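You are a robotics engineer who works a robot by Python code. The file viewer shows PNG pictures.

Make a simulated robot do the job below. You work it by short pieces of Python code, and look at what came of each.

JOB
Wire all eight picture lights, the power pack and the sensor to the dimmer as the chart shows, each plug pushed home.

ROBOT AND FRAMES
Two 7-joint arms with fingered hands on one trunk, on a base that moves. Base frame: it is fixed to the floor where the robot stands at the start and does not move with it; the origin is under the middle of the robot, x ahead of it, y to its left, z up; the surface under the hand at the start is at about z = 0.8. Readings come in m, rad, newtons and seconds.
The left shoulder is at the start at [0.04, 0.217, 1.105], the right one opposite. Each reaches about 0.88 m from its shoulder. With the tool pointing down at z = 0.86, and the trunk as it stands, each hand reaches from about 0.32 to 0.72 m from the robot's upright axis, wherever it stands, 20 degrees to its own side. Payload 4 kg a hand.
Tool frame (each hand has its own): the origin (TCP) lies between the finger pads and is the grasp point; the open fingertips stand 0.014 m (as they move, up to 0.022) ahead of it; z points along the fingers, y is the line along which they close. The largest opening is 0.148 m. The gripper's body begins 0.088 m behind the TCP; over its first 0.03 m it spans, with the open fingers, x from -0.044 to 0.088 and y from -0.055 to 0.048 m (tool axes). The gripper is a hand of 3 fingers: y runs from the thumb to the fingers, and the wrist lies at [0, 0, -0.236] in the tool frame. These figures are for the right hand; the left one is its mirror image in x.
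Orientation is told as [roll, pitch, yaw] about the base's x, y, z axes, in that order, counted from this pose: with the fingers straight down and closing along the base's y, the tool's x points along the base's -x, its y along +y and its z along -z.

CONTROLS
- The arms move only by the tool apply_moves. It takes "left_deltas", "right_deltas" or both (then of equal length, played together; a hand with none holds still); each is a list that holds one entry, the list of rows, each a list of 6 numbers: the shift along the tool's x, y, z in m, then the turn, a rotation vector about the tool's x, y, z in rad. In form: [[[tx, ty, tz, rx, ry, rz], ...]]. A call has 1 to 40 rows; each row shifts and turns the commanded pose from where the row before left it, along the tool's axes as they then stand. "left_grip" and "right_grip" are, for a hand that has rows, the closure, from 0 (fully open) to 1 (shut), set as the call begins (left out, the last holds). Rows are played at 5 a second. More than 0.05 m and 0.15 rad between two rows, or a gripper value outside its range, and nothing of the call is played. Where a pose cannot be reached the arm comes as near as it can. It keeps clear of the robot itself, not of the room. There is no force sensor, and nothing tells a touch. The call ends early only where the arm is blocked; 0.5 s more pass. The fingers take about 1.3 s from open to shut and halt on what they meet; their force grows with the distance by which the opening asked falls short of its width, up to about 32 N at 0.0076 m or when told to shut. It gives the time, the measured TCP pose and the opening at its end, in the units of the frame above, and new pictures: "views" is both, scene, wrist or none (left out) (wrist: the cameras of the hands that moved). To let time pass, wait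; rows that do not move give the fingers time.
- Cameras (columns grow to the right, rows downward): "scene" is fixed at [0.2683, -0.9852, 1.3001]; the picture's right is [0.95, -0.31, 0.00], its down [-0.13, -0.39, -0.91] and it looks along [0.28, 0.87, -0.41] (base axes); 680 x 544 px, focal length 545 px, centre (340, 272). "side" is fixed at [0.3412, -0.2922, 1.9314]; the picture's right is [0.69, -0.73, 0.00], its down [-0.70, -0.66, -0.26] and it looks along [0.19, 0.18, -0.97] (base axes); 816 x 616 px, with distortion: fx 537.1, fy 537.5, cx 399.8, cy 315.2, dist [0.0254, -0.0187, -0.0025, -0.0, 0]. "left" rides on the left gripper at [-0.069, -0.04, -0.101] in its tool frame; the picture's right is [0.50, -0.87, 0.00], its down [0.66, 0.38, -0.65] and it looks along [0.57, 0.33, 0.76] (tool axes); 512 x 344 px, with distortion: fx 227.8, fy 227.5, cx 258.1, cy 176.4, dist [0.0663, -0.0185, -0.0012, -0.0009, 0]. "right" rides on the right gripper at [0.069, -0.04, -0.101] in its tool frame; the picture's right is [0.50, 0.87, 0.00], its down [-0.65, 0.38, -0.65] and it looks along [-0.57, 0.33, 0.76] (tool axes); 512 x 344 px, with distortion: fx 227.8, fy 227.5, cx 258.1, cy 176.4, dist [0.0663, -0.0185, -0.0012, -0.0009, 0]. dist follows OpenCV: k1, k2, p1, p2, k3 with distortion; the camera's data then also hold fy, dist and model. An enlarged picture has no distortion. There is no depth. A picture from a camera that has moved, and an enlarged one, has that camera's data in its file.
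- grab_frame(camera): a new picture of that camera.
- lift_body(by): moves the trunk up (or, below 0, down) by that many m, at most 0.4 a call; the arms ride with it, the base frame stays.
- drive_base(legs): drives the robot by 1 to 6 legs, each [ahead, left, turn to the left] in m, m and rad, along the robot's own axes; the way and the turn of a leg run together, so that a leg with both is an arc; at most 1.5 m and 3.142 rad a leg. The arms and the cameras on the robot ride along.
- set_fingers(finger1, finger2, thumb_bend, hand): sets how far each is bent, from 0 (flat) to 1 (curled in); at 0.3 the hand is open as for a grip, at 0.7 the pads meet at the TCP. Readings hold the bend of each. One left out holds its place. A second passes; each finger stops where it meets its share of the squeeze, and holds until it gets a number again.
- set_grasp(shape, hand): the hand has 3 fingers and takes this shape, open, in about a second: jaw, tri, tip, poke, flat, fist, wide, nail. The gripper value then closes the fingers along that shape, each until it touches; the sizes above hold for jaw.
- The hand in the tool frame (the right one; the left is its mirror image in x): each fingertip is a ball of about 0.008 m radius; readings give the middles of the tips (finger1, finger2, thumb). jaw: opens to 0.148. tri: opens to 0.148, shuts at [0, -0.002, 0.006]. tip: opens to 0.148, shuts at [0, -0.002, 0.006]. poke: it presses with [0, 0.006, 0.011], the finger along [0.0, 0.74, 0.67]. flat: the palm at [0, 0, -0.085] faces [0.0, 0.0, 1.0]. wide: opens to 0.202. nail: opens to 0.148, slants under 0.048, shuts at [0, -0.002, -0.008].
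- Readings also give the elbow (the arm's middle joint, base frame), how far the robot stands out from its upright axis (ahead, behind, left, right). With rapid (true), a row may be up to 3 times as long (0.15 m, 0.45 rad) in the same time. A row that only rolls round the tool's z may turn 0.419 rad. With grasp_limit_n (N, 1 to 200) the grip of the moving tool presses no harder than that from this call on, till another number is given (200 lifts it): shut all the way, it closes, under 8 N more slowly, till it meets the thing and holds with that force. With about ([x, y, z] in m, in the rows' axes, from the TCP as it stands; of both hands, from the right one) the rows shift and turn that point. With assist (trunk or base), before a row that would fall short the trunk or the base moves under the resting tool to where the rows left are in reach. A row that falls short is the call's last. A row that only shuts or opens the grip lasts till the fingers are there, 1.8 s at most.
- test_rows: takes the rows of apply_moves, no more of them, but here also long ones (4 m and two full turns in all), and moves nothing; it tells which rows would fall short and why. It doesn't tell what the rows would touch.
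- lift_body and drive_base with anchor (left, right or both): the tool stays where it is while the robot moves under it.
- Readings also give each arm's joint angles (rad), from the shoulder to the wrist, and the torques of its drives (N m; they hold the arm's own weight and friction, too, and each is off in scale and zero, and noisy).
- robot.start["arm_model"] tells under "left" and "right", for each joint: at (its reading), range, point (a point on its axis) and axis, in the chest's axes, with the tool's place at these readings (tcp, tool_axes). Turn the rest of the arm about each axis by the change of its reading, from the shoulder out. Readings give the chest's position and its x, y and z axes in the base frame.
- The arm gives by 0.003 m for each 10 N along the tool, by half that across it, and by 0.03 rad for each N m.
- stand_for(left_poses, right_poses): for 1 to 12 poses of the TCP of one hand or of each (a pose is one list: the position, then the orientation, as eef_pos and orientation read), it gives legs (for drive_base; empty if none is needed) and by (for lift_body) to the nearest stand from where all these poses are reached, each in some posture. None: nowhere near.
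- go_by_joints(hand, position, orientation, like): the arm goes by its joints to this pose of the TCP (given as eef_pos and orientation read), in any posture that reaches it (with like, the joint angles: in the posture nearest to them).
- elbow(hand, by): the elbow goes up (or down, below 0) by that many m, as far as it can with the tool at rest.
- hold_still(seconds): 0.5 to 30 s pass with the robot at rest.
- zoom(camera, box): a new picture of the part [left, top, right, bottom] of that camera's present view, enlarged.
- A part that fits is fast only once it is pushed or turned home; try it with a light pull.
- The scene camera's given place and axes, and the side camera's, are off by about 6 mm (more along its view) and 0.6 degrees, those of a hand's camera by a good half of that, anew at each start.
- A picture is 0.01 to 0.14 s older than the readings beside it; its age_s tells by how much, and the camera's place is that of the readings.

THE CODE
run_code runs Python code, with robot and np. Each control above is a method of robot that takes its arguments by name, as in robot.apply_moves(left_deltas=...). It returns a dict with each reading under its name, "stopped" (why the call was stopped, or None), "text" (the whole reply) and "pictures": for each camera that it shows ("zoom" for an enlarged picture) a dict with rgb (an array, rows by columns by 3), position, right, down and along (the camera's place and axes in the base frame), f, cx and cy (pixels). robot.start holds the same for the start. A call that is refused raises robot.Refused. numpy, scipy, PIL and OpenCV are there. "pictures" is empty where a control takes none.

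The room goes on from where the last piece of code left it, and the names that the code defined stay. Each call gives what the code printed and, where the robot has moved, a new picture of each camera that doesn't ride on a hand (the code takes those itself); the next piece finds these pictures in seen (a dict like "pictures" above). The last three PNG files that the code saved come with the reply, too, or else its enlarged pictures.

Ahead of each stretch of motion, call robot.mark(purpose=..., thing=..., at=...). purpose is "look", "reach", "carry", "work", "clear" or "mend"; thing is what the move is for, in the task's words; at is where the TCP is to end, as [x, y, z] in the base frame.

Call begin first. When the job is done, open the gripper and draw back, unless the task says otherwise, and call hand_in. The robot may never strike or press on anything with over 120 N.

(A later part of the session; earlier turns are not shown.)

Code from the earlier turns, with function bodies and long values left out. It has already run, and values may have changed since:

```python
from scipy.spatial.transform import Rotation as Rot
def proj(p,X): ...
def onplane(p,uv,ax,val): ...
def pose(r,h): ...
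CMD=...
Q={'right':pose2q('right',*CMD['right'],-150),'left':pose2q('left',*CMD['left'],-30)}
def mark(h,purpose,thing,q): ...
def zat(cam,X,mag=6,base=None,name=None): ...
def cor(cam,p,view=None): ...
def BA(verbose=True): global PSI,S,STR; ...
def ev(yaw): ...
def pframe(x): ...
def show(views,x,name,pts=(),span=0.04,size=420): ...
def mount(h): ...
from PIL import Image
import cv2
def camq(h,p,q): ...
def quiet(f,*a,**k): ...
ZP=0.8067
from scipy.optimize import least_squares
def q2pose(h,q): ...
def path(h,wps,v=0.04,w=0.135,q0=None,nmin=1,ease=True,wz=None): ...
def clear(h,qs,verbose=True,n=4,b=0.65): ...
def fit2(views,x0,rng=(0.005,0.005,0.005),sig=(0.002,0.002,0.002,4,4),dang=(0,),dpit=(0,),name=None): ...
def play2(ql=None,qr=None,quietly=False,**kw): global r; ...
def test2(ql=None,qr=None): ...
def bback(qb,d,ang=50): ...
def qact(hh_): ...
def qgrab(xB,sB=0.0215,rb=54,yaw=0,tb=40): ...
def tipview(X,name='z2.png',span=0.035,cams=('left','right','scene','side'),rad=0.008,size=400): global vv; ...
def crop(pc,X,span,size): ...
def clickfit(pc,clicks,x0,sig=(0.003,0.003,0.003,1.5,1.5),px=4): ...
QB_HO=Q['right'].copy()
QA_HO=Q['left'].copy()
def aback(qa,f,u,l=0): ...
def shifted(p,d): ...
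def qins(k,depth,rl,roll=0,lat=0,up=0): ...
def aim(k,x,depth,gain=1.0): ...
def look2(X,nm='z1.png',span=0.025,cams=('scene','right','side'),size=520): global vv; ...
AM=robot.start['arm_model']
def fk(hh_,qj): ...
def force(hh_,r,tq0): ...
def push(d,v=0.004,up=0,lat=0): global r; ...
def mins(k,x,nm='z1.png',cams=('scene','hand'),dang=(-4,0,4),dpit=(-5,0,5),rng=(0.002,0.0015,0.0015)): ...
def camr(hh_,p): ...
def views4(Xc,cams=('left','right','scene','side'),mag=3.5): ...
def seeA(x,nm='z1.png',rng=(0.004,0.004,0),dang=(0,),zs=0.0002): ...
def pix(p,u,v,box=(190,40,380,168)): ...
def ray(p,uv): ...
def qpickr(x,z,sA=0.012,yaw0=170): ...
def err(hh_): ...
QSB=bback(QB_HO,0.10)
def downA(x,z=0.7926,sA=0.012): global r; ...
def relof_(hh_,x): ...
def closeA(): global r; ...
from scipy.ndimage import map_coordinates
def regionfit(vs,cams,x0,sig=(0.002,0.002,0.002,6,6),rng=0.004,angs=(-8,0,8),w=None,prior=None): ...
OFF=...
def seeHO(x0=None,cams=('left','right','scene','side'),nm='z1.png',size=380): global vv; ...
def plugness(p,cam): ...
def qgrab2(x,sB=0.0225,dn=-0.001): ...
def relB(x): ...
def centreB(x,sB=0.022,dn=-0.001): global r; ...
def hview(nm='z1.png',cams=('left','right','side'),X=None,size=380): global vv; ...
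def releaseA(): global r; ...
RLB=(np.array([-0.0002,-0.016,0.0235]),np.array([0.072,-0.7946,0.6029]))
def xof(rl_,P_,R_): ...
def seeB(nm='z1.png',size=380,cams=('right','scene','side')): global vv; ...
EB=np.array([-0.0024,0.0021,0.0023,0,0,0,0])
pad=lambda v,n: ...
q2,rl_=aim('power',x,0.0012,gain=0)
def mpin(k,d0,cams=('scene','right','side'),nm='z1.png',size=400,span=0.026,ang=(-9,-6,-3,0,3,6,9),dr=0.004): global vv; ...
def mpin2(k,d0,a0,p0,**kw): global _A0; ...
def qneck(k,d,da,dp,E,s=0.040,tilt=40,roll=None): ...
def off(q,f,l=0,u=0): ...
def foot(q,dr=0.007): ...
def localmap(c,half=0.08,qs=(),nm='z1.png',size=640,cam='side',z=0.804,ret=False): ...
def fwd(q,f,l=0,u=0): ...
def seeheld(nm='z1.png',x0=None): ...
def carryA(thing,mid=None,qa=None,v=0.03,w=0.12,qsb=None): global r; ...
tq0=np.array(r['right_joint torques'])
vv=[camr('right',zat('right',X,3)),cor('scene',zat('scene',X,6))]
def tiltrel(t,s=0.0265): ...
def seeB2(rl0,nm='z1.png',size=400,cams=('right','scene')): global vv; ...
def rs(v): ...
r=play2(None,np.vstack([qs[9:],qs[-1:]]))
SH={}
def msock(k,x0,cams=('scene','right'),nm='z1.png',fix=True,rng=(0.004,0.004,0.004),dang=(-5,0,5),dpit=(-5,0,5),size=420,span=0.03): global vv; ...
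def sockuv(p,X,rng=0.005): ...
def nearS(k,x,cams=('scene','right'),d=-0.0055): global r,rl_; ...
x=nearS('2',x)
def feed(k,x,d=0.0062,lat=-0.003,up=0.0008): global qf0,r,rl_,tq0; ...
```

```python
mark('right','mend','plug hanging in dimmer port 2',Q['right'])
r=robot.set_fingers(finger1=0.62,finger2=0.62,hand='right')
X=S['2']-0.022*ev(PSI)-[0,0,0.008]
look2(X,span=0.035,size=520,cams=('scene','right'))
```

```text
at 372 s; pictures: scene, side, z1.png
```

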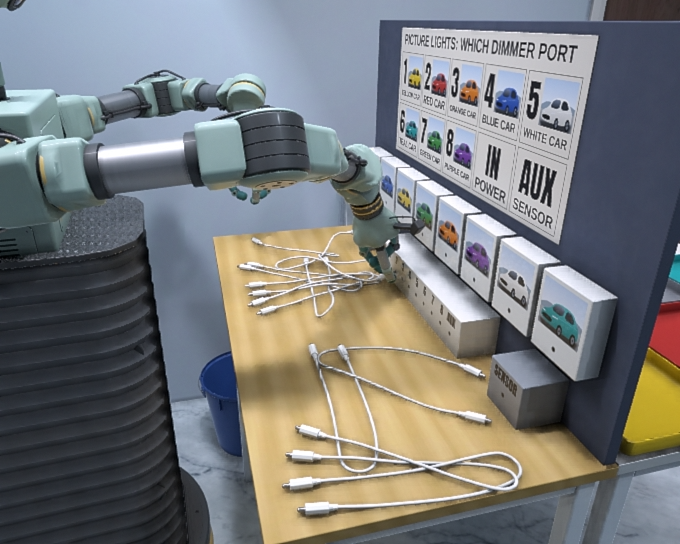

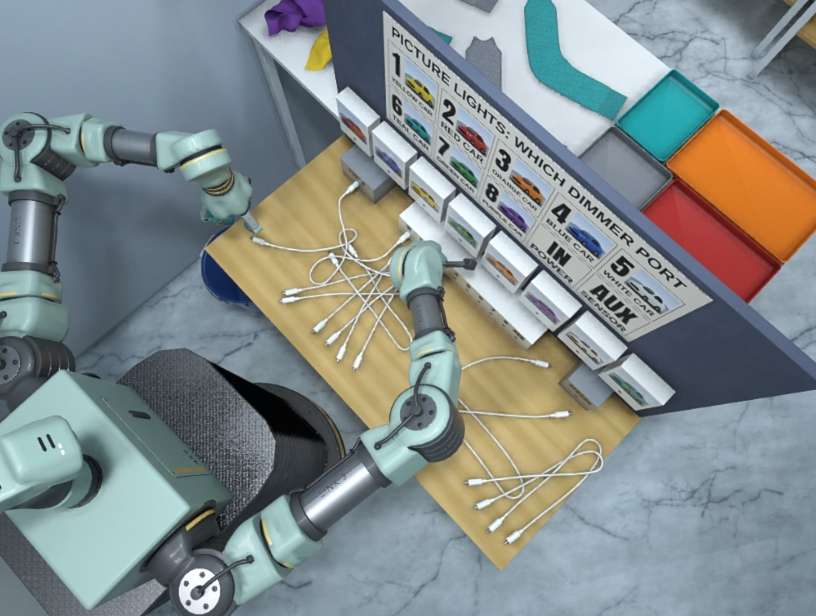

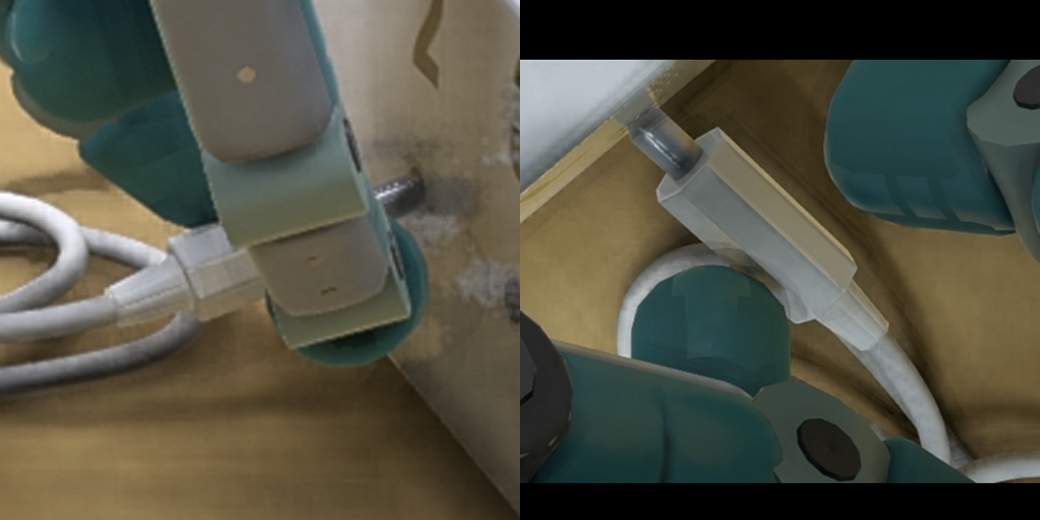

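```python
def mfree(k,x0,cams=('scene','right'),nm='z1.png',dang=(-8,-4,0,4,8),dpit=(-6,-3,0,3,6),size=420):
    global vv
    Xc=x0[:3]-0.02*pframe(x0)[1][:,0]
    vv=[shifted(camq(c,zat(c,Xc,3.3),Q[c]+EB) if c=='right' else cor(c,zat(c,Xc,6)),SH.get(c,np.zeros(3))) for c in cams]
    x=quiet(fit2,vv,x0,(0.003,0.003,0.003),(0.0015,0.0015,0.0015,5,5),dang,dpit); show(vv,x,nm,span=0.034,size=size)
    print('ball (depth,left,up)',np.round(np.array([ev(PSI),ev(PSI+90),[0,0,1]])@(x[:3]-S[k])*1000,1),'yaw err',round(x[3]-PSI,1),'pitch',round(x[4],1)); return x
x=mfree('2',np.r_[S['2']-0.0015*ev(PSI),PSI,-17])
Rq=q2pose('right',Q['right'])[1]; print(EB[:3]+SH['right'],err('right'))
```

```text
ball (depth,left,up) [-1.3  0.1 -0.8] yaw err -0.3 pitch -16.9
[-0.0017  0.0004  0.0008] [ 0.0019 -0.0022  0.0022  0.      0.      0.      0.    ]
at 372 s; pictures: z1.png
```

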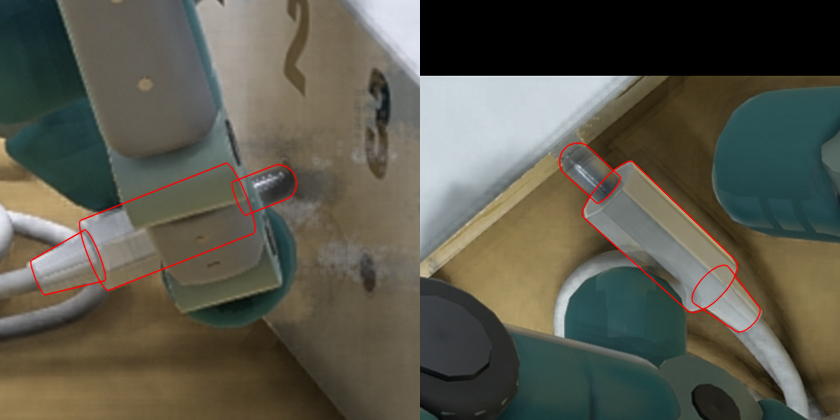

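```python
def Ereal():
    a=err('right')[:3]-OFF['scene']; b=EB[:3]+SH.get('right',0); ray_=q2pose('right',Q['right'])[1]@mount('right')['along']
    return 0.5*(a+b)+0.25*((a-b)@ray_)*ray_
def qneckx(x,E,s=0.040,tilt=40,roll=None,yaw=None):
    o,G=pframe(x); X=o-s*G[:,0]
    q=Q['right'].copy(); q[3]=360+(PSI if yaw is None else yaw); q[4]=tilt; q[5]=q[5] if roll is None else roll
    R_=q2pose('right',q)[1]; q[:3]=X-R_@np.array([0,-0.0037,0])-E; return q
E=Ereal(); qn=qneckx(x,E,tilt=33,roll=0); print(E,(qn-Q['right']).round(4)); clear('right',[qn+np.r_[E,0,0,0,0]],b=0.62)
qs=path('right',[qn],v=0.012,w=0.1); r=play2(None,np.vstack([qs,qs[-1:]]))
def neckview(x,nm='z1.png',cams=('scene','right'),size=480):
    global vv
    X=x[:3]-0.03*pframe(x)[1][:,0]; vv=views4(X,cams,mag=3.2); P_,R_=pose(r,'right'); M=P_+R_@np.array([0,0.0035,0.006]); ims=[]
    for p,c in zip(vv,cams):
        cp=crop(p,X,0.034,size); im=cp['rgb'].copy(); o=0 if c=='right' else -OFF['scene']
        for s in (-1,0,1): cv2.circle(im,tuple(int(v) for v in proj(cp,M+o+R_@np.array([0.008*s,0,0]))),4 if s==0 else 2,(255,0,0) if s==0 else (255,255,0),-1)
        ims.append(im)
    Image.fromarray(np.hstack(ims)).save(nm)
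neckview(x)
```

```text
[-0.0017 -0.0005  0.0015] [ -0.0205   0.0074  -0.0197 -16.279    7.8116  -5.       0.    ]
clear [('f10', 'table', 9), ('f20', 'table', 9), ('f11', 'table', 21), ('f21', 'table', 21)]
right t 373.7 rows 6 err [ 1.3 -0.4  2.2] [2. 2. 5.] q [ 1.79  0.16 -2.2   1.47 -2.25  1.07  1.33] [0.62, 0.62, 1.0]
at 374 s; pictures: scene, side, z1.png
```

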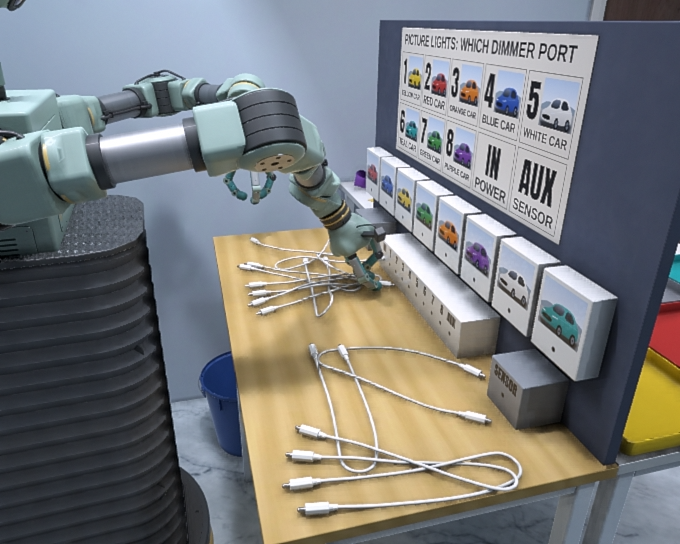

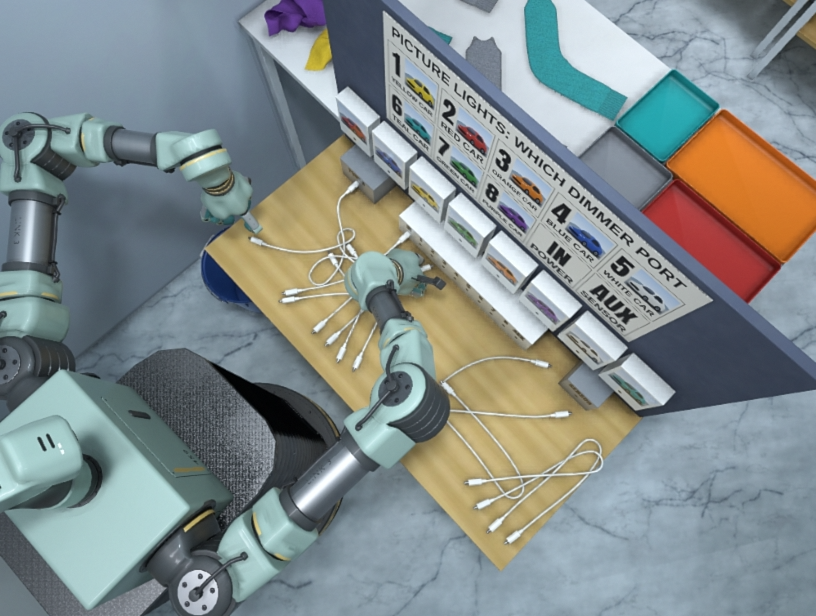

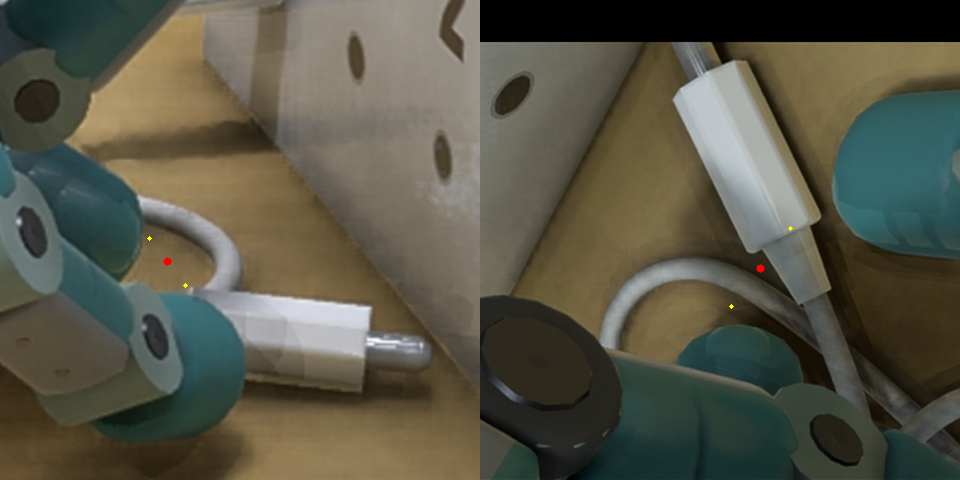

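```python
pz=camr('right',zat('right',np.array([0.665,-0.055,0.807]),2.5)); ps_=cor('scene',zat('scene',np.array([0.665,-0.055,0.807]),6))
x=fit2([shifted(pz,-OFF['scene']),ps_],np.r_[0.685,-0.066,ZP,-25,0],(0.009,0.009,0),(0.003,0.003,0.0007,5,2),dang=(-8,-4,0,4,8)); show([shifted(pz,-OFF['scene']),ps_],x,'z1.png',span=0.05,size=520); B2=x
Xg=np.array([0.615,-0.15,0.8]); print(test2(path('left',[np.r_[0.58,0.0,0.95,90,0,0,0],np.r_[0.625,-0.145,0.7926,25,0,0,0]]),path('right',[np.r_[0.5,-0.35,1.05,360,40,35,180]]))[:300])
```

```text
plug [ 0.6863 -0.0637  0.8069] yaw -27.6 pitch 0.7 sd [0.5 0.5 0.5 1.2 1.4] n [(104, 0.12), (46, 0.18)]
left hand would fall short: row 22, 23, 24, 25 (row 22: joint 2 at its end (1 is at the shoulder); short by 0.013 m and 0.052 rad; no clear posture reaches the last pose from here; it does with the base 0.2 m ahead and 0.0 to the left; with assist the robot looks for a place from which the rows are
at 374 s; pictures: scene, side, z1.png
```

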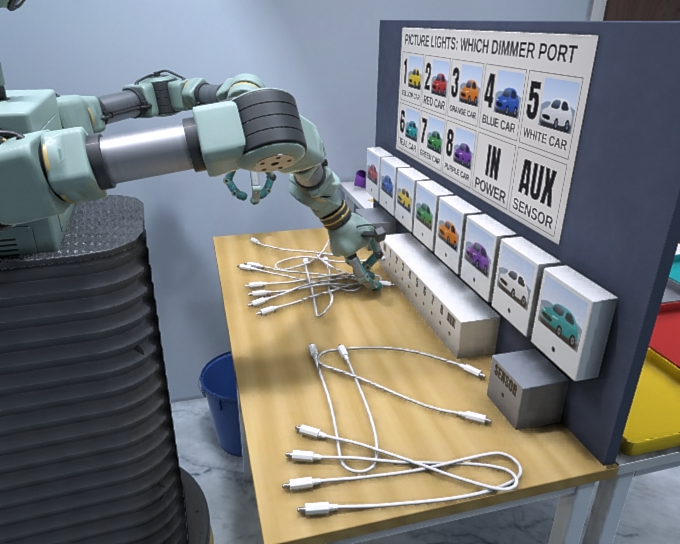

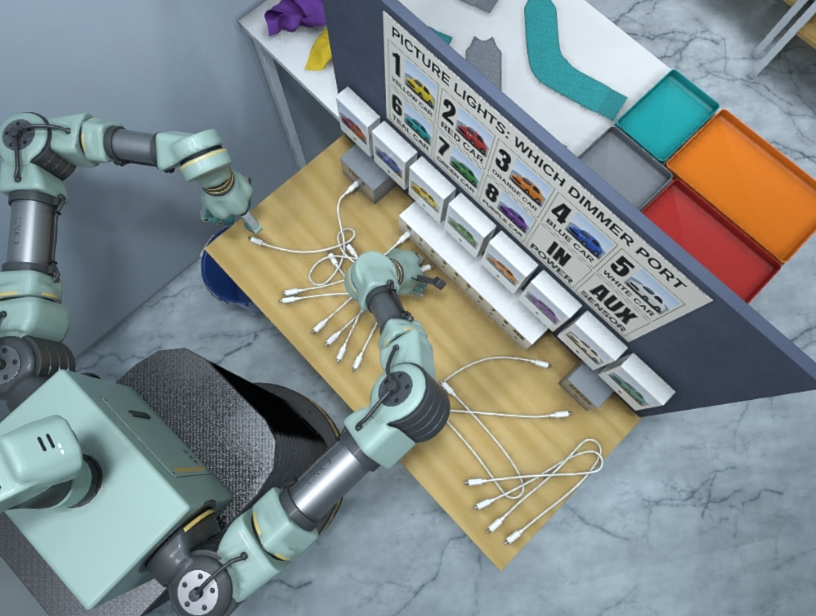

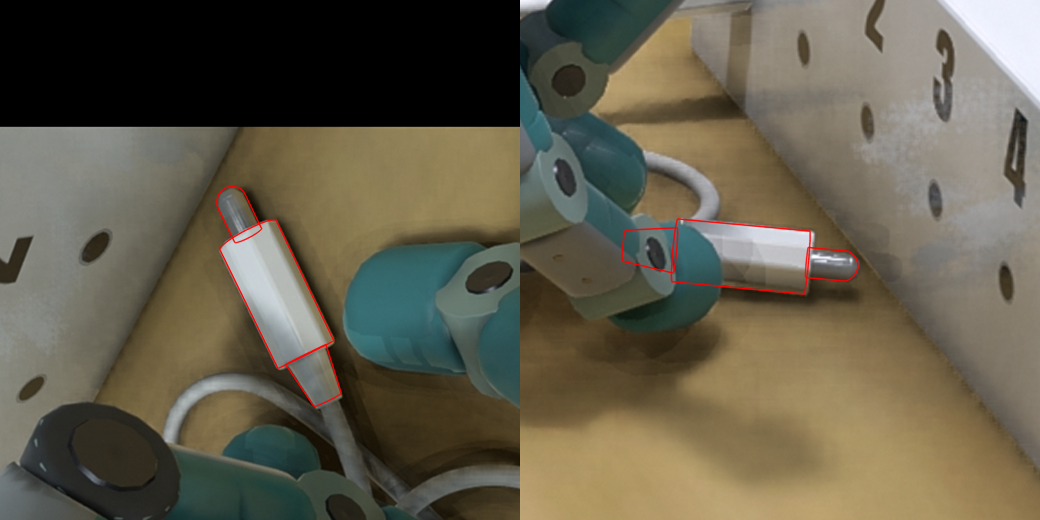

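```python
CH=np.array(r['chest position']); print(CH,r['chest axes'],r['robot x, y, heading'],r['stands out'],AM['left']['range'])
def ik(hh_,q,q0,dbase=(0,0,0),marg=0.03):
    P_,R_=q2pose(hh_,q); P_=P_-CH-np.array(dbase); rg=np.array(AM[hh_]['range']); q0=np.clip(q0,rg[:,0]+marg+1e-3,rg[:,1]-marg-1e-3)
    def rs(j):
        t,Rt,_,_=fk(hh_,j); return np.r_[(t-P_)*100,Rot.from_matrix(R_.T@Rt).as_rotvec()*20,(j-q0)*0.01]
    s=least_squares(rs,q0,bounds=(rg[:,0]+marg,rg[:,1]-marg),max_nfev=40); return s.x,np.linalg.norm(s.fun[:6])
jl=np.array(r['left_joint angles']); print(ik('left',Q['left'],jl),jl)
for x_ in (0.40,0.46,0.52,0.58,0.63):
    row=[]; j=jl.copy()
    for y_ in (0.1,0.0,-0.05,-0.1,-0.15,-0.2,-0.25):
        j,e=ik('left',np.r_[x_,y_,0.793,100,0,0,0],j); row.append('%.2f:%s(%.2f)'%(y_,'ok' if e<0.1 else 'NO',j[1]))
    print(x_,row)
```

```text
[0.0055 0.0013 1.1038] [[1.0, 0.0, -0.0049], [0.0, 1.0, -0.0014], [0.0049, 0.0014, 1.0]] [-0.0009, 0.002, -0.003] [0.671, 0.276, 0.555, 0.326] [[-1.15192, 2.96706], [-0.40143, 2.56563], [-2.56563, 2.56563], [0.03491, 2.51327], [-2.86234, 2.86234], [-2.86234, 2.86234], [-3.00197, 3.00197]]
(array([ 1.6474,  0.8975, -1.5615,  1.9008, -2.1548,  1.9868,  0.8604]), np.float64(1.090990271990471e-07)) [ 1.663  0.913 -1.56   1.913 -2.152  1.997  0.852]
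0.4 ['0.10:ok(0.47)', '0.00:ok(0.20)', '-0.05:ok(0.07)', '-0.10:ok(-0.06)', '-0.15:ok(-0.19)', '-0.20:ok(-0.34)', '-0.25:NO(-0.37)']
0.46 ['0.10:ok(0.45)', '0.00:ok(0.19)', '-0.05:ok(0.06)', '-0.10:ok(-0.07)', '-0.15:ok(-0.22)', '-0.20:NO(-0.37)', '-0.25:NO(-0.37)']
0.52 ['0.10:ok(0.39)', '0.00:ok(0.14)', '-0.05:ok(0.01)', '-0.10:ok(-0.14)', '-0.15:ok(-0.31)', '-0.20:NO(-0.37)', '-0.25:NO(-0.37)']
0.58 ['0.10:ok(0.30)', '0.00:ok(0.05)', '-0.05:ok(-0.10)', '-0.10:ok(-0.30)', '-0.15:NO(-0.37)', '-0.20:NO(-0.37)', '-0.25:NO(-0.37)']
0.63 ['0.10:ok(0.17)', '0.00:ok(-0.13)', '-0.05:NO(-0.35)', '-0.10:NO(-0.37)', '-0.15:NO(-0.37)', '-0.20:NO(-0.37)', '-0.25:NO(-0.37)']
at 374 s; pictures: none, as the robot has not moved
```

```python
jr=np.array(r['right_joint angles'])
for by in (0,-0.06,-0.10):
    for k in ('red','blue'):
        row=[]
        for ro in (10,25,40,54):
            j,e=ik('right',qins(k,0.012,RLB,ro),np.array([1.6,0,-1.9,1.2,-2.5,1.0,1.6]),(0,by,0)); row.append('%d:%s %s'%(ro,'ok' if e<0.1 else 'NO',np.round(j[[1,3,4]],2)))
        print(by,k,row)
    row=[]
    for p in ((0.595,-0.112),(0.61,-0.13),(0.61,-0.15)):
        j,e=ik('left',np.r_[p,0.793,50,0,0,0],np.array([1.5,0,-1.5,1.2,-2,1.8,0]),(0,by,0)); row.append('%s:%s %s'%(p,'ok' if e<0.1 else 'NO',np.round(j[[1,3,6]],2)))
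    print(row)
```

```text
0 red ['10:NO [-0.37  0.55 -2.37]', '25:NO [-0.37  0.46 -2.15]', '40:ok [-0.22  0.7  -2.12]', '54:ok [-0.11  0.84 -2.19]']
0 blue ['10:ok [-0.15  0.81 -2.27]', '25:ok [ 0.01  1.02 -2.23]', '40:ok [ 0.12  1.14 -2.21]', '54:ok [ 0.2  1.2 -2.3]']
['(0.595, -0.112):NO [-0.37  0.4  -2.04]', '(0.61, -0.13):NO [-0.37  0.42 -1.99]', '(0.61, -0.15):NO [-0.37  0.46 -1.93]']
-0.06 red ['10:NO [-0.37  0.64 -2.42]', '25:NO [-0.37  0.58 -2.28]', '40:NO [-0.37  0.51 -2.1 ]', '54:ok [-0.37  0.43 -1.82]']
-0.06 blue ['10:NO [-0.37  0.48 -2.32]', '25:ok [-0.19  0.77 -2.29]', '40:ok [-0.05  0.96 -2.19]', '54:ok [ 0.04  1.05 -2.3 ]']
['(0.595, -0.112):ok [-0.14  0.77 -1.86]', '(0.61, -0.13):ok [-0.29  0.45 -2.05]', '(0.61, -0.15):NO [-0.37  0.31 -2.13]']
-0.1 red ['10:NO [-0.37  0.69 -2.45]', '25:NO [-0.37  0.64 -2.34]', '40:NO [-0.37  0.58 -2.23]', '54:NO [-0.37  0.52 -2.13]']
-0.1 blue ['10:NO [-0.37  0.56 -2.37]', '25:ok [-0.37  0.46 -2.16]', '40:ok [-0.18  0.78 -2.15]', '54:ok [-0.08  0.9  -2.26]']
['(0.595, -0.112):ok [-0.02  0.94 -1.81]', '(0.61, -0.13):ok [-0.12  0.73 -1.93]', '(0.61, -0.15):ok [-0.19  0.62 -1.97]']
at 374 s; pictures: none, as the robot has not moved
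```

```python
def chk(hh_,q,j0,db):
    j,e=ik(hh_,q,np.array(j0,float),db); rg=np.array(AM[hh_]['range']); m=np.minimum(j-rg[:,0],rg[:,1]-j); return '%s(j%d %.2f)'%('ok' if e<0.1 else 'NO',m.argmin()+1,m.min())
for db in ((0.05,0,0),(0.06,-0.02,0),(0.07,-0.03,0)):
    print(db)
    print(' red',[chk('right',qins('red',0.012,RLB,ro),[1.6,0,-1.9,1.2,-2.5,1.0,1.6],db) for ro in (10,25,40)],'port2',chk('right',qins('2',0.0,RLB,8),[1.75,0.2,-2.1,1.5,-2.4,1.0,1.5],db))
    print(' stage',[chk('left',np.r_[p,0.793,55,0,0,0],[1.5,0,-1.5,1.2,-2,1.8,-1.5],db) for p in ((0.61,-0.11),(0.62,-0.13),(0.61,-0.15))])
    print(' picks',[chk('left',np.r_[p,0.793,yw,0,0,0],[1.4,0.5,-1.5,2.1,-2.2,1.9,2],db) for p,yw in (((0.42,0.12),240),((0.415,0.01),267),((0.41,-0.1),288),((0.46,0.27),210))])
    print(' HO',chk('left',QA_HO,[1.57,0.61,-1.28,1.34,-1.52,1.56,-1.3],db),chk('right',QB_HO,[1.74,0.46,-1.65,2.01,-2.7,0.98,2.08],db),chk('right',QSB,[1.88,0.64,-1.64,2.32,-2.67,1.1,2.16],db))
```

```text
(0.05, 0, 0)
 red ['NO(j2 0.03)', 'ok(j2 0.17)', 'ok(j2 0.30)'] port2 ok(j5 0.32)
 stage ['ok(j2 0.16)', 'ok(j2 0.03)', 'NO(j2 0.03)']
 picks ['ok(j4 0.31)', 'ok(j5 0.36)', 'ok(j7 0.16)', 'ok(j4 0.44)']
 HO ok(j4 0.93) ok(j5 0.05) ok(j4 0.03)
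(0.06, -0.02, 0)
 red ['NO(j2 0.03)', 'ok(j2 0.12)', 'ok(j2 0.26)'] port2 ok(j5 0.31)
 stage ['ok(j2 0.26)', 'ok(j2 0.16)', 'ok(j2 0.12)']
 picks ['ok(j4 0.25)', 'ok(j5 0.34)', 'ok(j7 0.13)', 'ok(j4 0.41)']
 HO ok(j4 0.89) NO(j5 0.03) ok(j4 0.03)
(0.07, -0.03, 0)
 red ['NO(j2 0.03)', 'ok(j2 0.10)', 'ok(j2 0.24)'] port2 ok(j5 0.29)
 stage ['ok(j2 0.31)', 'ok(j2 0.23)', 'ok(j2 0.18)']
 picks ['ok(j4 0.21)', 'ok(j5 0.29)', 'ok(j7 0.12)', 'ok(j4 0.38)']
 HO ok(j4 0.85) NO(j5 0.03) NO(j4 0.03)
at 374 s; pictures: none, as the robot has not moved
```

```python
for db in ((0.04,-0.04,0),(0.05,-0.03,0)):
    print(db)
    print(' red',[chk('right',qins('red',0.012,RLB,ro),[1.6,0,-1.9,1.2,-2.5,1.0,1.6],db) for ro in (25,32,40)],'port2',chk('right',qins('2',0.0,RLB,8),[1.75,0.2,-2.1,1.5,-2.4,1.0,1.5],db))
    print(' stage',[chk('left',np.r_[p,0.793,55,0,0,0],[1.5,0,-1.5,1.2,-2,1.8,-1.5],db) for p in ((0.61,-0.11),(0.62,-0.13),(0.61,-0.15))])
    for d_ in ((0.01,-0.07,0),(0.01,-0.09,0),(0.01,-0.09,-0.03)):
        dd=np.r_[d_,0,0,0,0]
        print(' HO',d_,chk('left',QA_HO+dd,[1.57,0.61,-1.28,1.34,-1.52,1.56,-1.3],db),chk('right',QB_HO+dd,[1.74,0.46,-1.65,2.01,-2.7,0.98,2.08],db),chk('right',bback(QB_HO,0.07)+dd,[1.88,0.64,-1.64,2.32,-2.67,1.1,2.16],db))
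localmap([0.62,-0.09],0.10,[np.r_[0.618,-0.118,0.793,45,0,0,0]])
```

```text
(0.04, -0.04, 0)
 red ['NO(j2 0.03)', 'ok(j2 0.07)', 'ok(j2 0.15)'] port2 ok(j5 0.38)
 stage ['ok(j2 0.28)', 'ok(j2 0.18)', 'ok(j2 0.13)']
 HO (0.01, -0.07, 0) ok(j2 1.00) ok(j5 0.13) ok(j5 0.16)
 HO (0.01, -0.09, 0) ok(j2 0.96) ok(j5 0.16) ok(j4 0.14)
 HO (0.01, -0.09, -0.03) ok(j2 0.97) ok(j5 0.07) ok(j5 0.08)
(0.05, -0.03, 0)
 red ['ok(j2 0.05)', 'ok(j2 0.14)', 'ok(j2 0.21)'] port2 ok(j5 0.34)
 stage ['ok(j2 0.27)', 'ok(j2 0.17)', 'ok(j2 0.12)']
 HO (0.01, -0.07, 0) ok(j4 0.98) ok(j5 0.12) ok(j4 0.11)
 HO (0.01, -0.09, 0) ok(j2 0.96) ok(j5 0.15) ok(j4 0.10)
 HO (0.01, -0.09, -0.03) ok(j4 0.96) ok(j5 0.05) ok(j5 0.07)
at 374 s; pictures: z1.png
```

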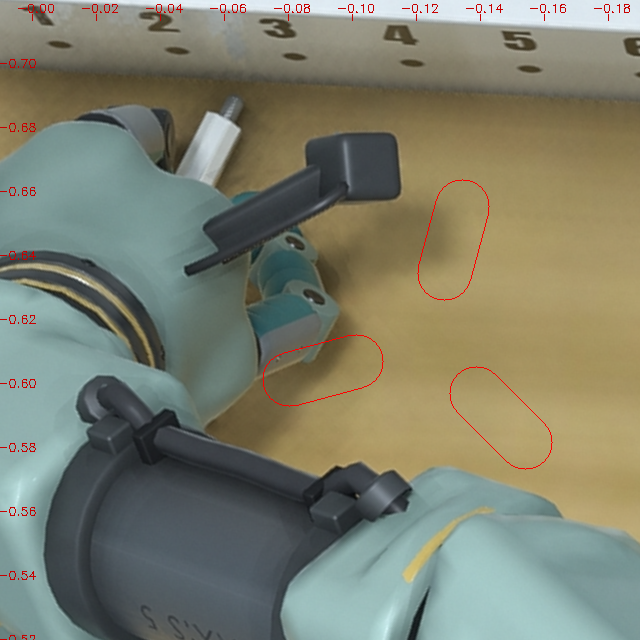

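```python
o,G=pframe(B2)
for yw,t in ((-27,35),(-18,35),(-18,28),(-12,30)):
    qg=np.r_[o-(0.0068+0.016)*G[:,0],360+yw,t,0,180]; qg[2]=0.8108; print(yw,t,end=' '); clear('right',[qg],b=0.635,n=4)
```

```text
-27 35 clear [('f10', 'table', 4), ('f20', 'table', 4), ('f11', 'table', 15), ('f21', 'table', 15)]
-18 35 clear [('f10', 'table', 4), ('f20', 'table', 4), ('f11', 'table', 15), ('f21', 'table', 15)]
-18 28 clear [('f10', 'table', 6), ('f20', 'table', 6), ('thumbk', 'dimmer', 10), ('f11', 'table', 18)]
-12 30 clear [('f10', 'table', 5), ('f20', 'table', 5), ('thumbk', 'dimmer', 12), ('f11', 'table', 17)]
at 374 s; pictures: none, as the robot has not moved
```

```python
r=robot.set_fingers(finger1=0.638,finger2=0.638,hand='right')
qg=np.r_[o-(0.0068+0.016)*G[:,0]-E,360-23,32,0,180]; qg[2]=0.8088
mark('right','mend','fallen plug, drawn to free table',qg)
qs=path('right',[off(Q['right'],0.004,-0.002,0.006),qg+np.r_[0,0,0.009,0,0,0,0]],v=0.012,w=0.12); r=play2(None,np.vstack([qs,qs[-1:]]))
X=B2[:3]-0.02*ev(B2[3]); vv=[camr('right',zat('right',X,2.8))]
xr=fit2(vv,B2+[0.003,-0.001,0,0,0],(0.004,0.004,0),(0.003,0.003,0.0005,2,1)); show(vv,xr,'z1.png',span=0.045,size=560)
o,G=pframe(xr); print((np.r_[o-(0.0068+0.016)*G[:,0]]-qact('right')[:3]).round(4))
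```

```text
right t 376.4 rows 6 err [ 1.5 -1.5  1.7] [-1.  1.  3.] q [ 1.76  0.04 -2.2   1.26 -2.15  1.27  1.41] [0.63, 0.63, 1.0]
plug [ 0.6894 -0.0655  0.807 ] yaw -28.9 pitch 1.0 sd [0.4 0.5 0.5 1.  1. ] n [(90, 0.2)]
[ 0.0002 -0.0004 -0.0121]
at 376 s; pictures: scene, side, z1.png
```

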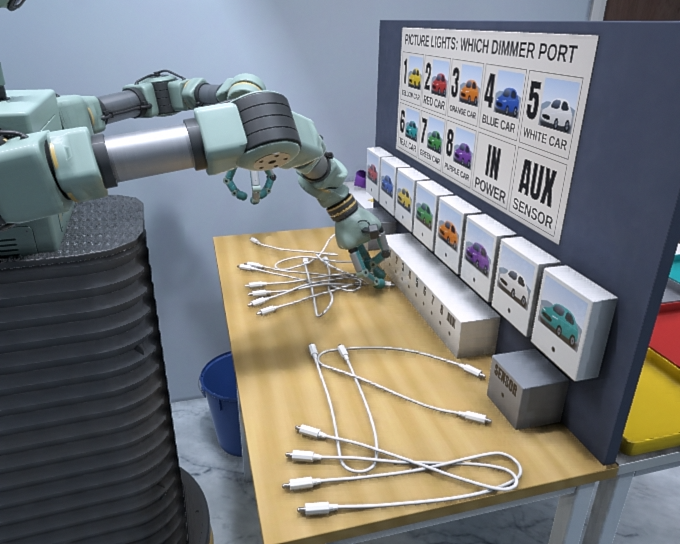

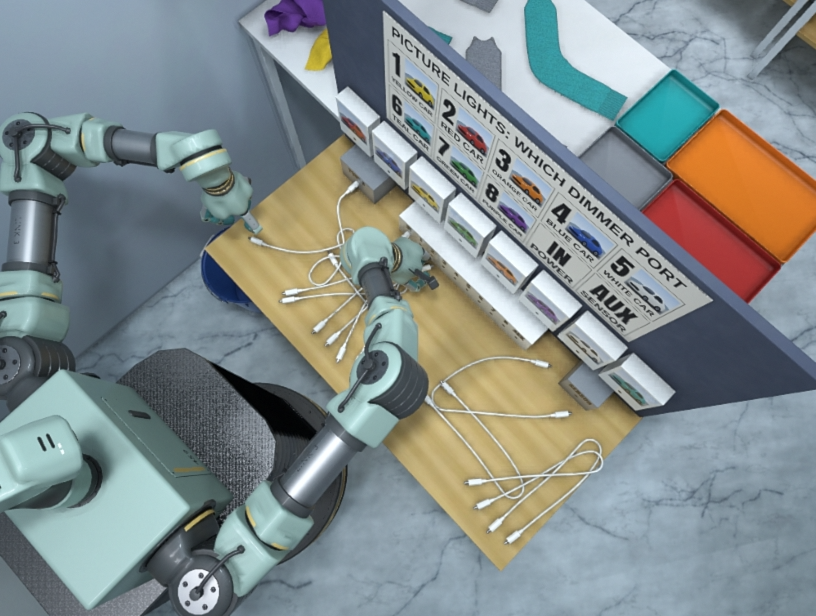

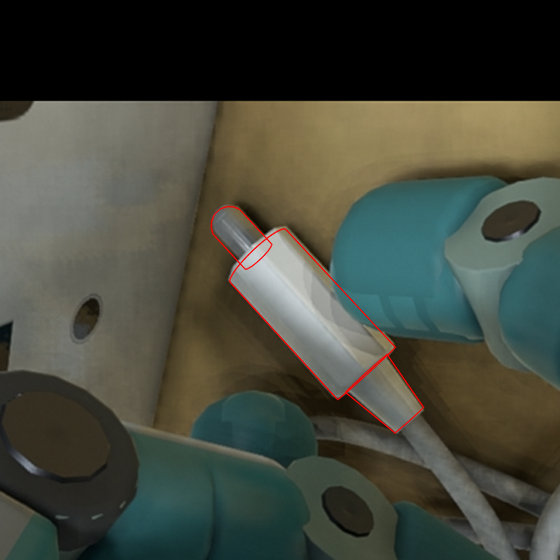

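```python
tq0=np.array(r['right_joint torques'])
r=play2(None,[qg+np.r_[0,0,0.003,0,0,0,0],qg,qg],quietly=True); print(force('right',r,tq0))
r=robot.set_fingers(finger1=0.70,finger2=0.70,hand='right'); print(r['right_fingertips'][:2],force('right',r,tq0))
qd=np.r_[0.617,-0.121,0.8095,360-47,32,0,180]
qs=path('right',[qg+np.r_[-0.008,-0.012,0.003,-5,0,0,0],qd+np.r_[0.008,0.012,0.002,3,0,0,0],qd],v=0.018,w=0.1); r=play2(None,qs); print(r['right_fingertips'][:2])
look2(qd[:3],span=0.06,size=480,cams=('scene','right'))
```

```text
[ 2.4 -1.4 -3.1]
[[0.0099, 0.0042, 0.0076], [-0.0109, 0.0048, 0.0087]] [ 1.9 -1.4 -2.4]
right t 380.2 rows 6 err [ 0.6 -2.   1.5] [ 1. -1.  1.] q [ 1.8   0.12 -2.25  1.43 -2.18  1.49  1.76] [0.69, 0.7, 1.0]
[[0.0085, 0.0039, 0.0058], [-0.0065, 0.0043, 0.006]]
at 380 s; pictures: scene, side, z1.png
```

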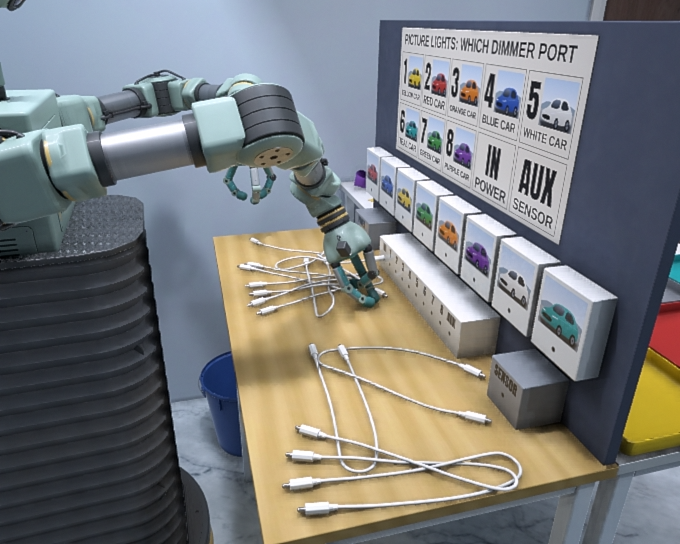

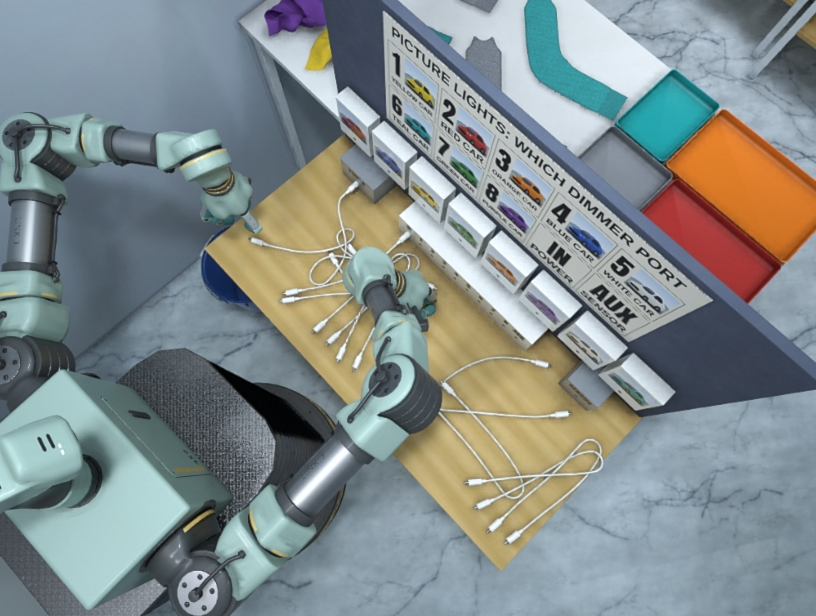

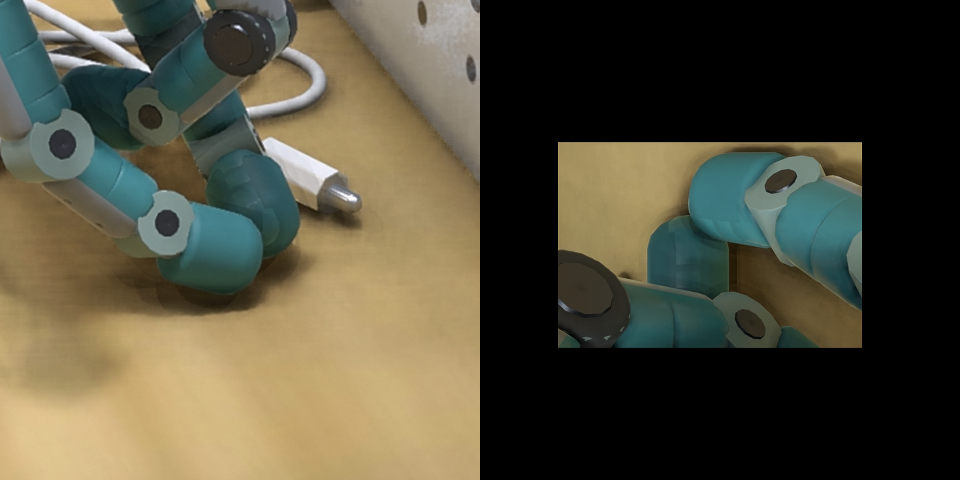

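```python
ps_=cor('scene',zat('scene',np.array([0.64,-0.10,0.807]),6)); c_=crop(ps_,qd[:3],0.06,480)
a=onplane(c_,(352,202),2,ZP); b=onplane(c_,(275,155),2,ZP); print(a,b)
pS=cor('side',zat('side',a,6))
x=fit2([ps_,pS],np.r_[a,np.degrees(np.arctan2(*(a-b)[1::-1])),0],(0.004,0.004,0),(0.003,0.003,0.0007,5,2),dang=(-8,-4,0,4,8)); show([ps_,pS],x,'z1.png',span=0.06,size=480); B2=x
```

```text
[ 0.654  -0.105   0.8067] [ 0.6451 -0.0741  0.8067]
plug [ 0.6535 -0.1057  0.8067] yaw -68.7 pitch -0.5 sd [0.6 0.6 0.5 2.2 1.4] n [(38, 0.16), (28, 0.05)]
at 380 s; pictures: z1.png
```

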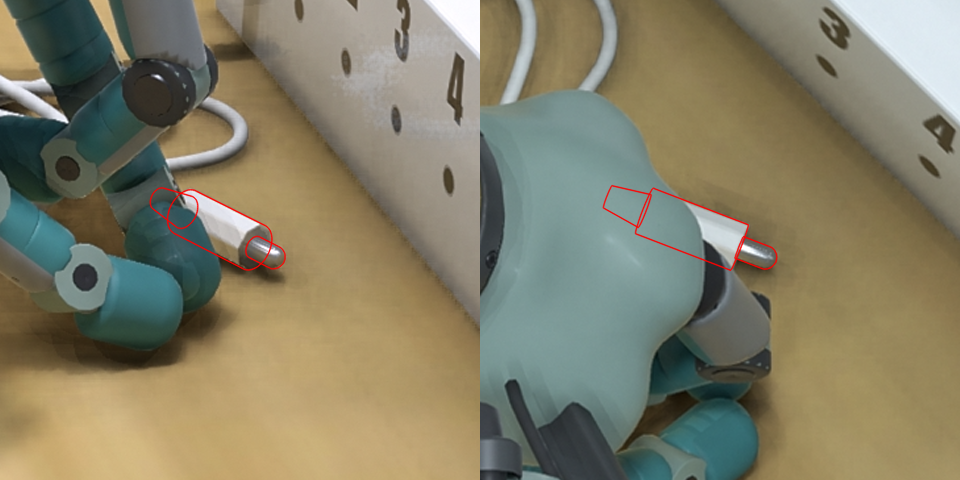

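```python
qn=qneckx(B2,E,s=0.0415,tilt=30,roll=0,yaw=-44); qn[2]=0.8082; clear('right',[qn+np.r_[E,0,0,0,0]],b=0.635); print(qn)
r=play2(None,[Q['right']+np.r_[0,0,0.012,0,0,0,0],Q['right']+np.r_[0.004,0.012,0.02,0,0,0,0]],quietly=True)
r=robot.set_fingers(finger1=0.635,finger2=0.635,hand='right')
qs=path('right',[qn+np.r_[0,-0.003,0.018,0,0,0,0],qn+np.r_[0,0,0.008,0,0,0,0]],v=0.02); r=play2(None,np.vstack([qs,qs[-1:]]))
X=B2[:3]-0.03*ev(B2[3]); vv=[camr('right',zat('right',X,2.6))]
xr=fit2(vv,B2+[0.003,-0.001,0,0,0],(0.004,0.004,0),(0.003,0.003,0.0005,3,1),dang=(-3,0,3)); show(vv,xr,'z1.png',span=0.055,size=560)
qn2=qneckx(xr,err('right')[:3],s=0.0415,tilt=30,roll=0,yaw=-44); print((qn2-qn).round(4))
```

```text
clear [('f10', 'table', 4), ('f20', 'table', 4), ('f11', 'table', 16), ('f21', 'table', 16)]
[  0.6378  -0.0643   0.8082 316.      30.       0.     180.    ]
right t 383.8 rows 5 err [ 0.3 -0.1  2.1] [ 1.  1. -1.] q [ 1.76 -0.01 -2.2   1.22 -2.1   1.49  1.6 ] [0.63, 0.63, 0.99]
plug [ 0.6555 -0.1063  0.8068] yaw -68.3 pitch -0.4 sd [0.5 0.4 0.5 1.  1. ] n [(103, 0.12)]
[-0.0002 -0.0011 -0.0056  0.      0.      0.      0.    ]
at 384 s; pictures: scene, side, z1.png
```

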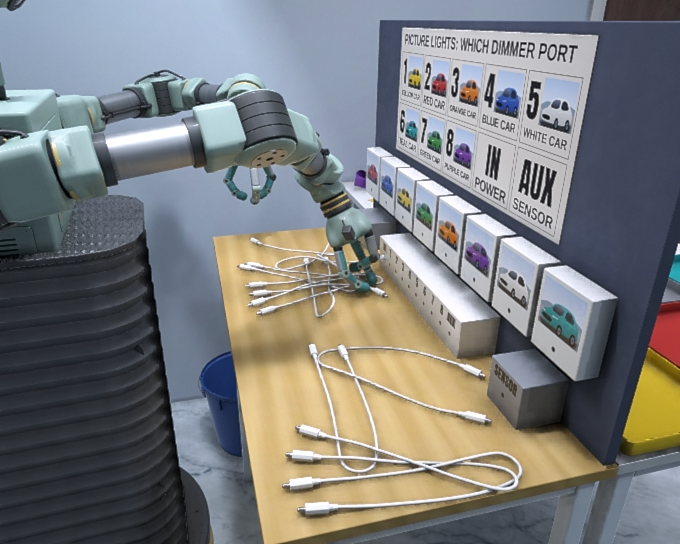

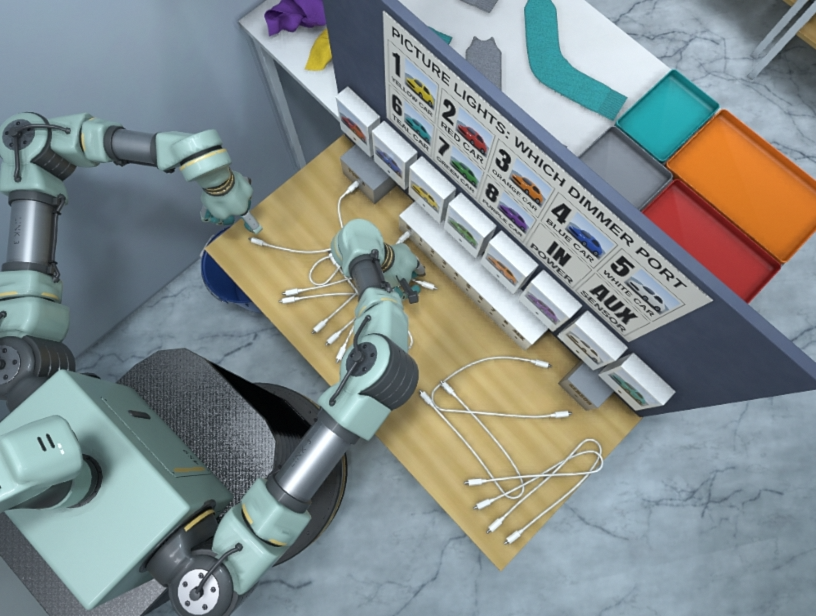

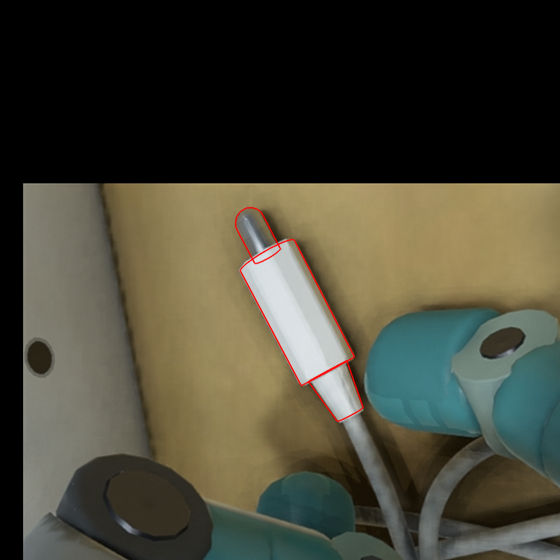

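```python
qn=qn+np.r_[0,-0.001,0,0,0,0,0]; tq0=np.array(r['right_joint torques'])
r=play2(None,[qn+np.r_[0,0,0.002,0,0,0,0],qn],quietly=True); print(force('right',r,tq0))
r=robot.set_fingers(finger1=0.69,finger2=0.69,hand='right'); print(r['right_fingertips'][:2])
qd=qn+np.r_[-0.029,-0.038,-0.0022,-12,0,0,0]
qs=path('right',[qn+np.r_[0.0,-0.008,-0.0022,-2,0,0,0],qd],v=0.012,w=0.1); r=play2(None,qs); print(r['right_fingertips'][:2],force('right',r,tq0))
X=qd[:3]+[0.005,-0.02,0]; look2(X,span=0.06,size=480,cams=('scene','right'))
```

```text
[ 0.2  1.3 -1.8]
[[0.0125, 0.0074, 0.0072], [-0.0115, 0.0063, 0.0073]]
right t 387.3 rows 6 err [0.1 1.1 3.5] [5. 1. 3.] q [ 1.77  0.05 -2.22  1.32 -2.11  1.58  1.79] [0.68, 0.66, 1.0]
[[0.0112, 0.0051, 0.0072], [-0.0131, 0.0051, 0.0068]] [-2.7 -0.9 -2.2]
at 387 s; pictures: scene, side, z1.png
```

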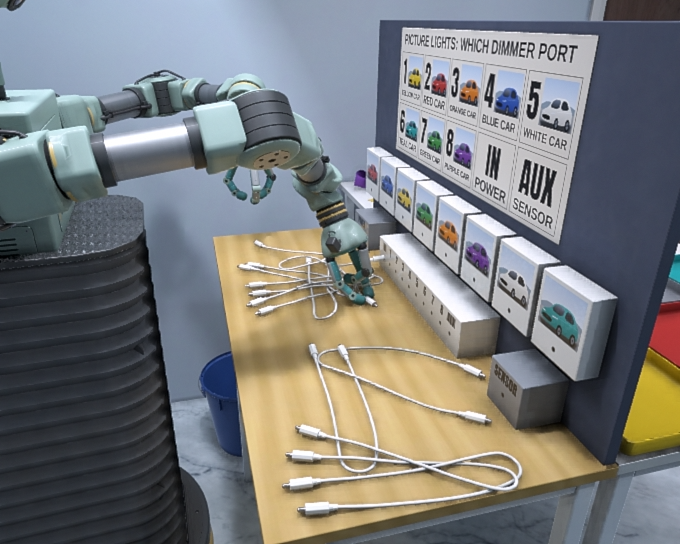

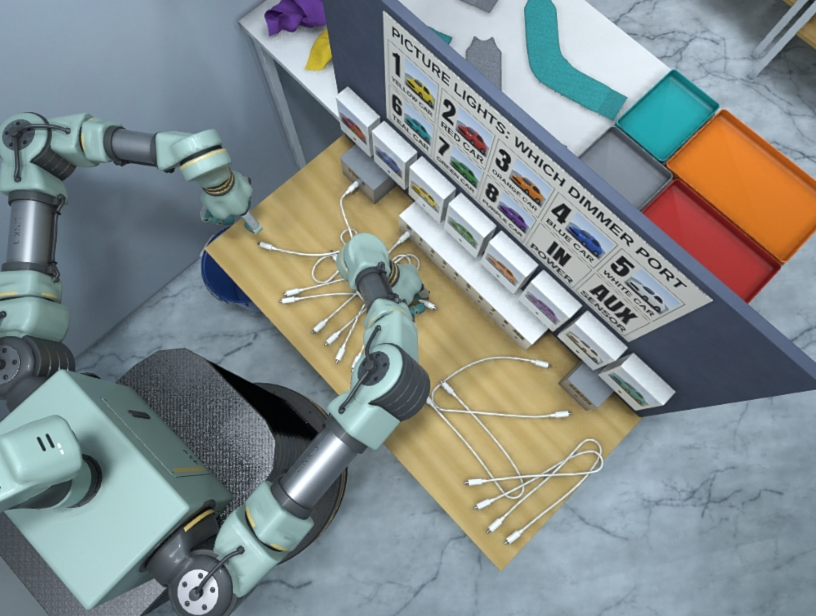

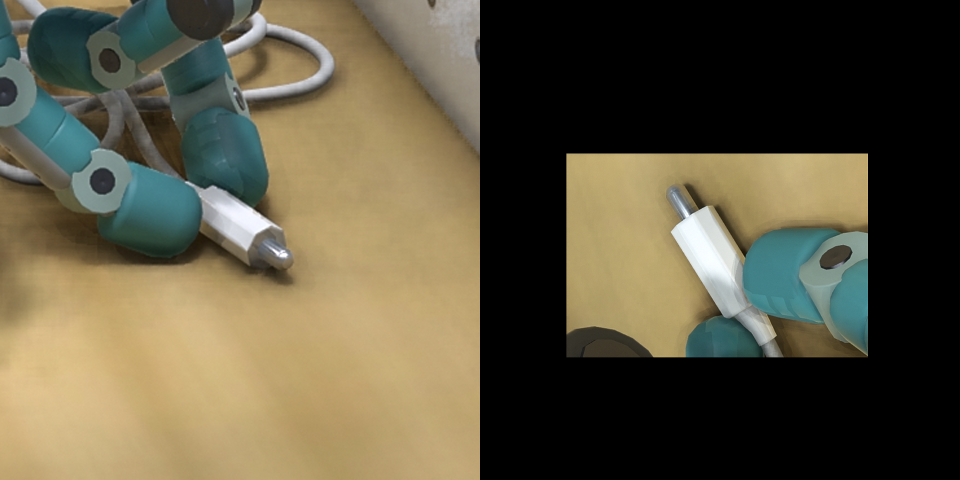

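```python
r=robot.set_fingers(finger1=0.62,finger2=0.62,hand='right')
qsb=np.r_[0.47,-0.24,1.04,355,40,35,180]
mark('right','clear','plug laid on free table',qsb)
qs=path('right',[Q['right']+np.r_[-0.003,0,0.035,3,0,0,0],np.r_[0.53,-0.19,0.96,335,37,20,180],qsb],v=0.04); print(test2(None,qs)[:100])
r=play2(None,qs,quietly=True)
e0={k:err(k)[:3] for k in ('left','right')}; b0=np.array(r['robot x, y, heading']); p0={k:pose(r,k) for k in e0}
robot.mark(purpose='reach',thing='stand nearer the plugs and the red light',at=[float(v) for v in CMD['left'][0]+[0.04,-0.04,0]])
r=robot.drive_base(legs=[[0.04,-0.04,0.0]]); b1=np.array(r['robot x, y, heading']); print(r['stopped'],b0,b1,r['chest position'],r['chest axes'])
for k in e0: print(k,pose(r,k)[0]-p0[k][0],Rot.from_matrix(pose(r,k)[1]@p0[k][1].T).as_rotvec())
```

```text
every row is in reach
None [-0.0009  0.002  -0.003 ] [ 0.0405 -0.0417 -0.001 ] [0.044, -0.0407, 1.1065] [[1.0, 0.0002, -0.0029], [-0.0002, 1.0, -0.0002], [0.0029, 0.0002, 1.0]]
left [ 0.0402 -0.0395 -0.0002] [-0.0017 -0.001   0.    ]
right [ 0.0391 -0.0386  0.0012] [ 0.0018 -0.0026  0.0013]
at 394 s; pictures: scene, side
```

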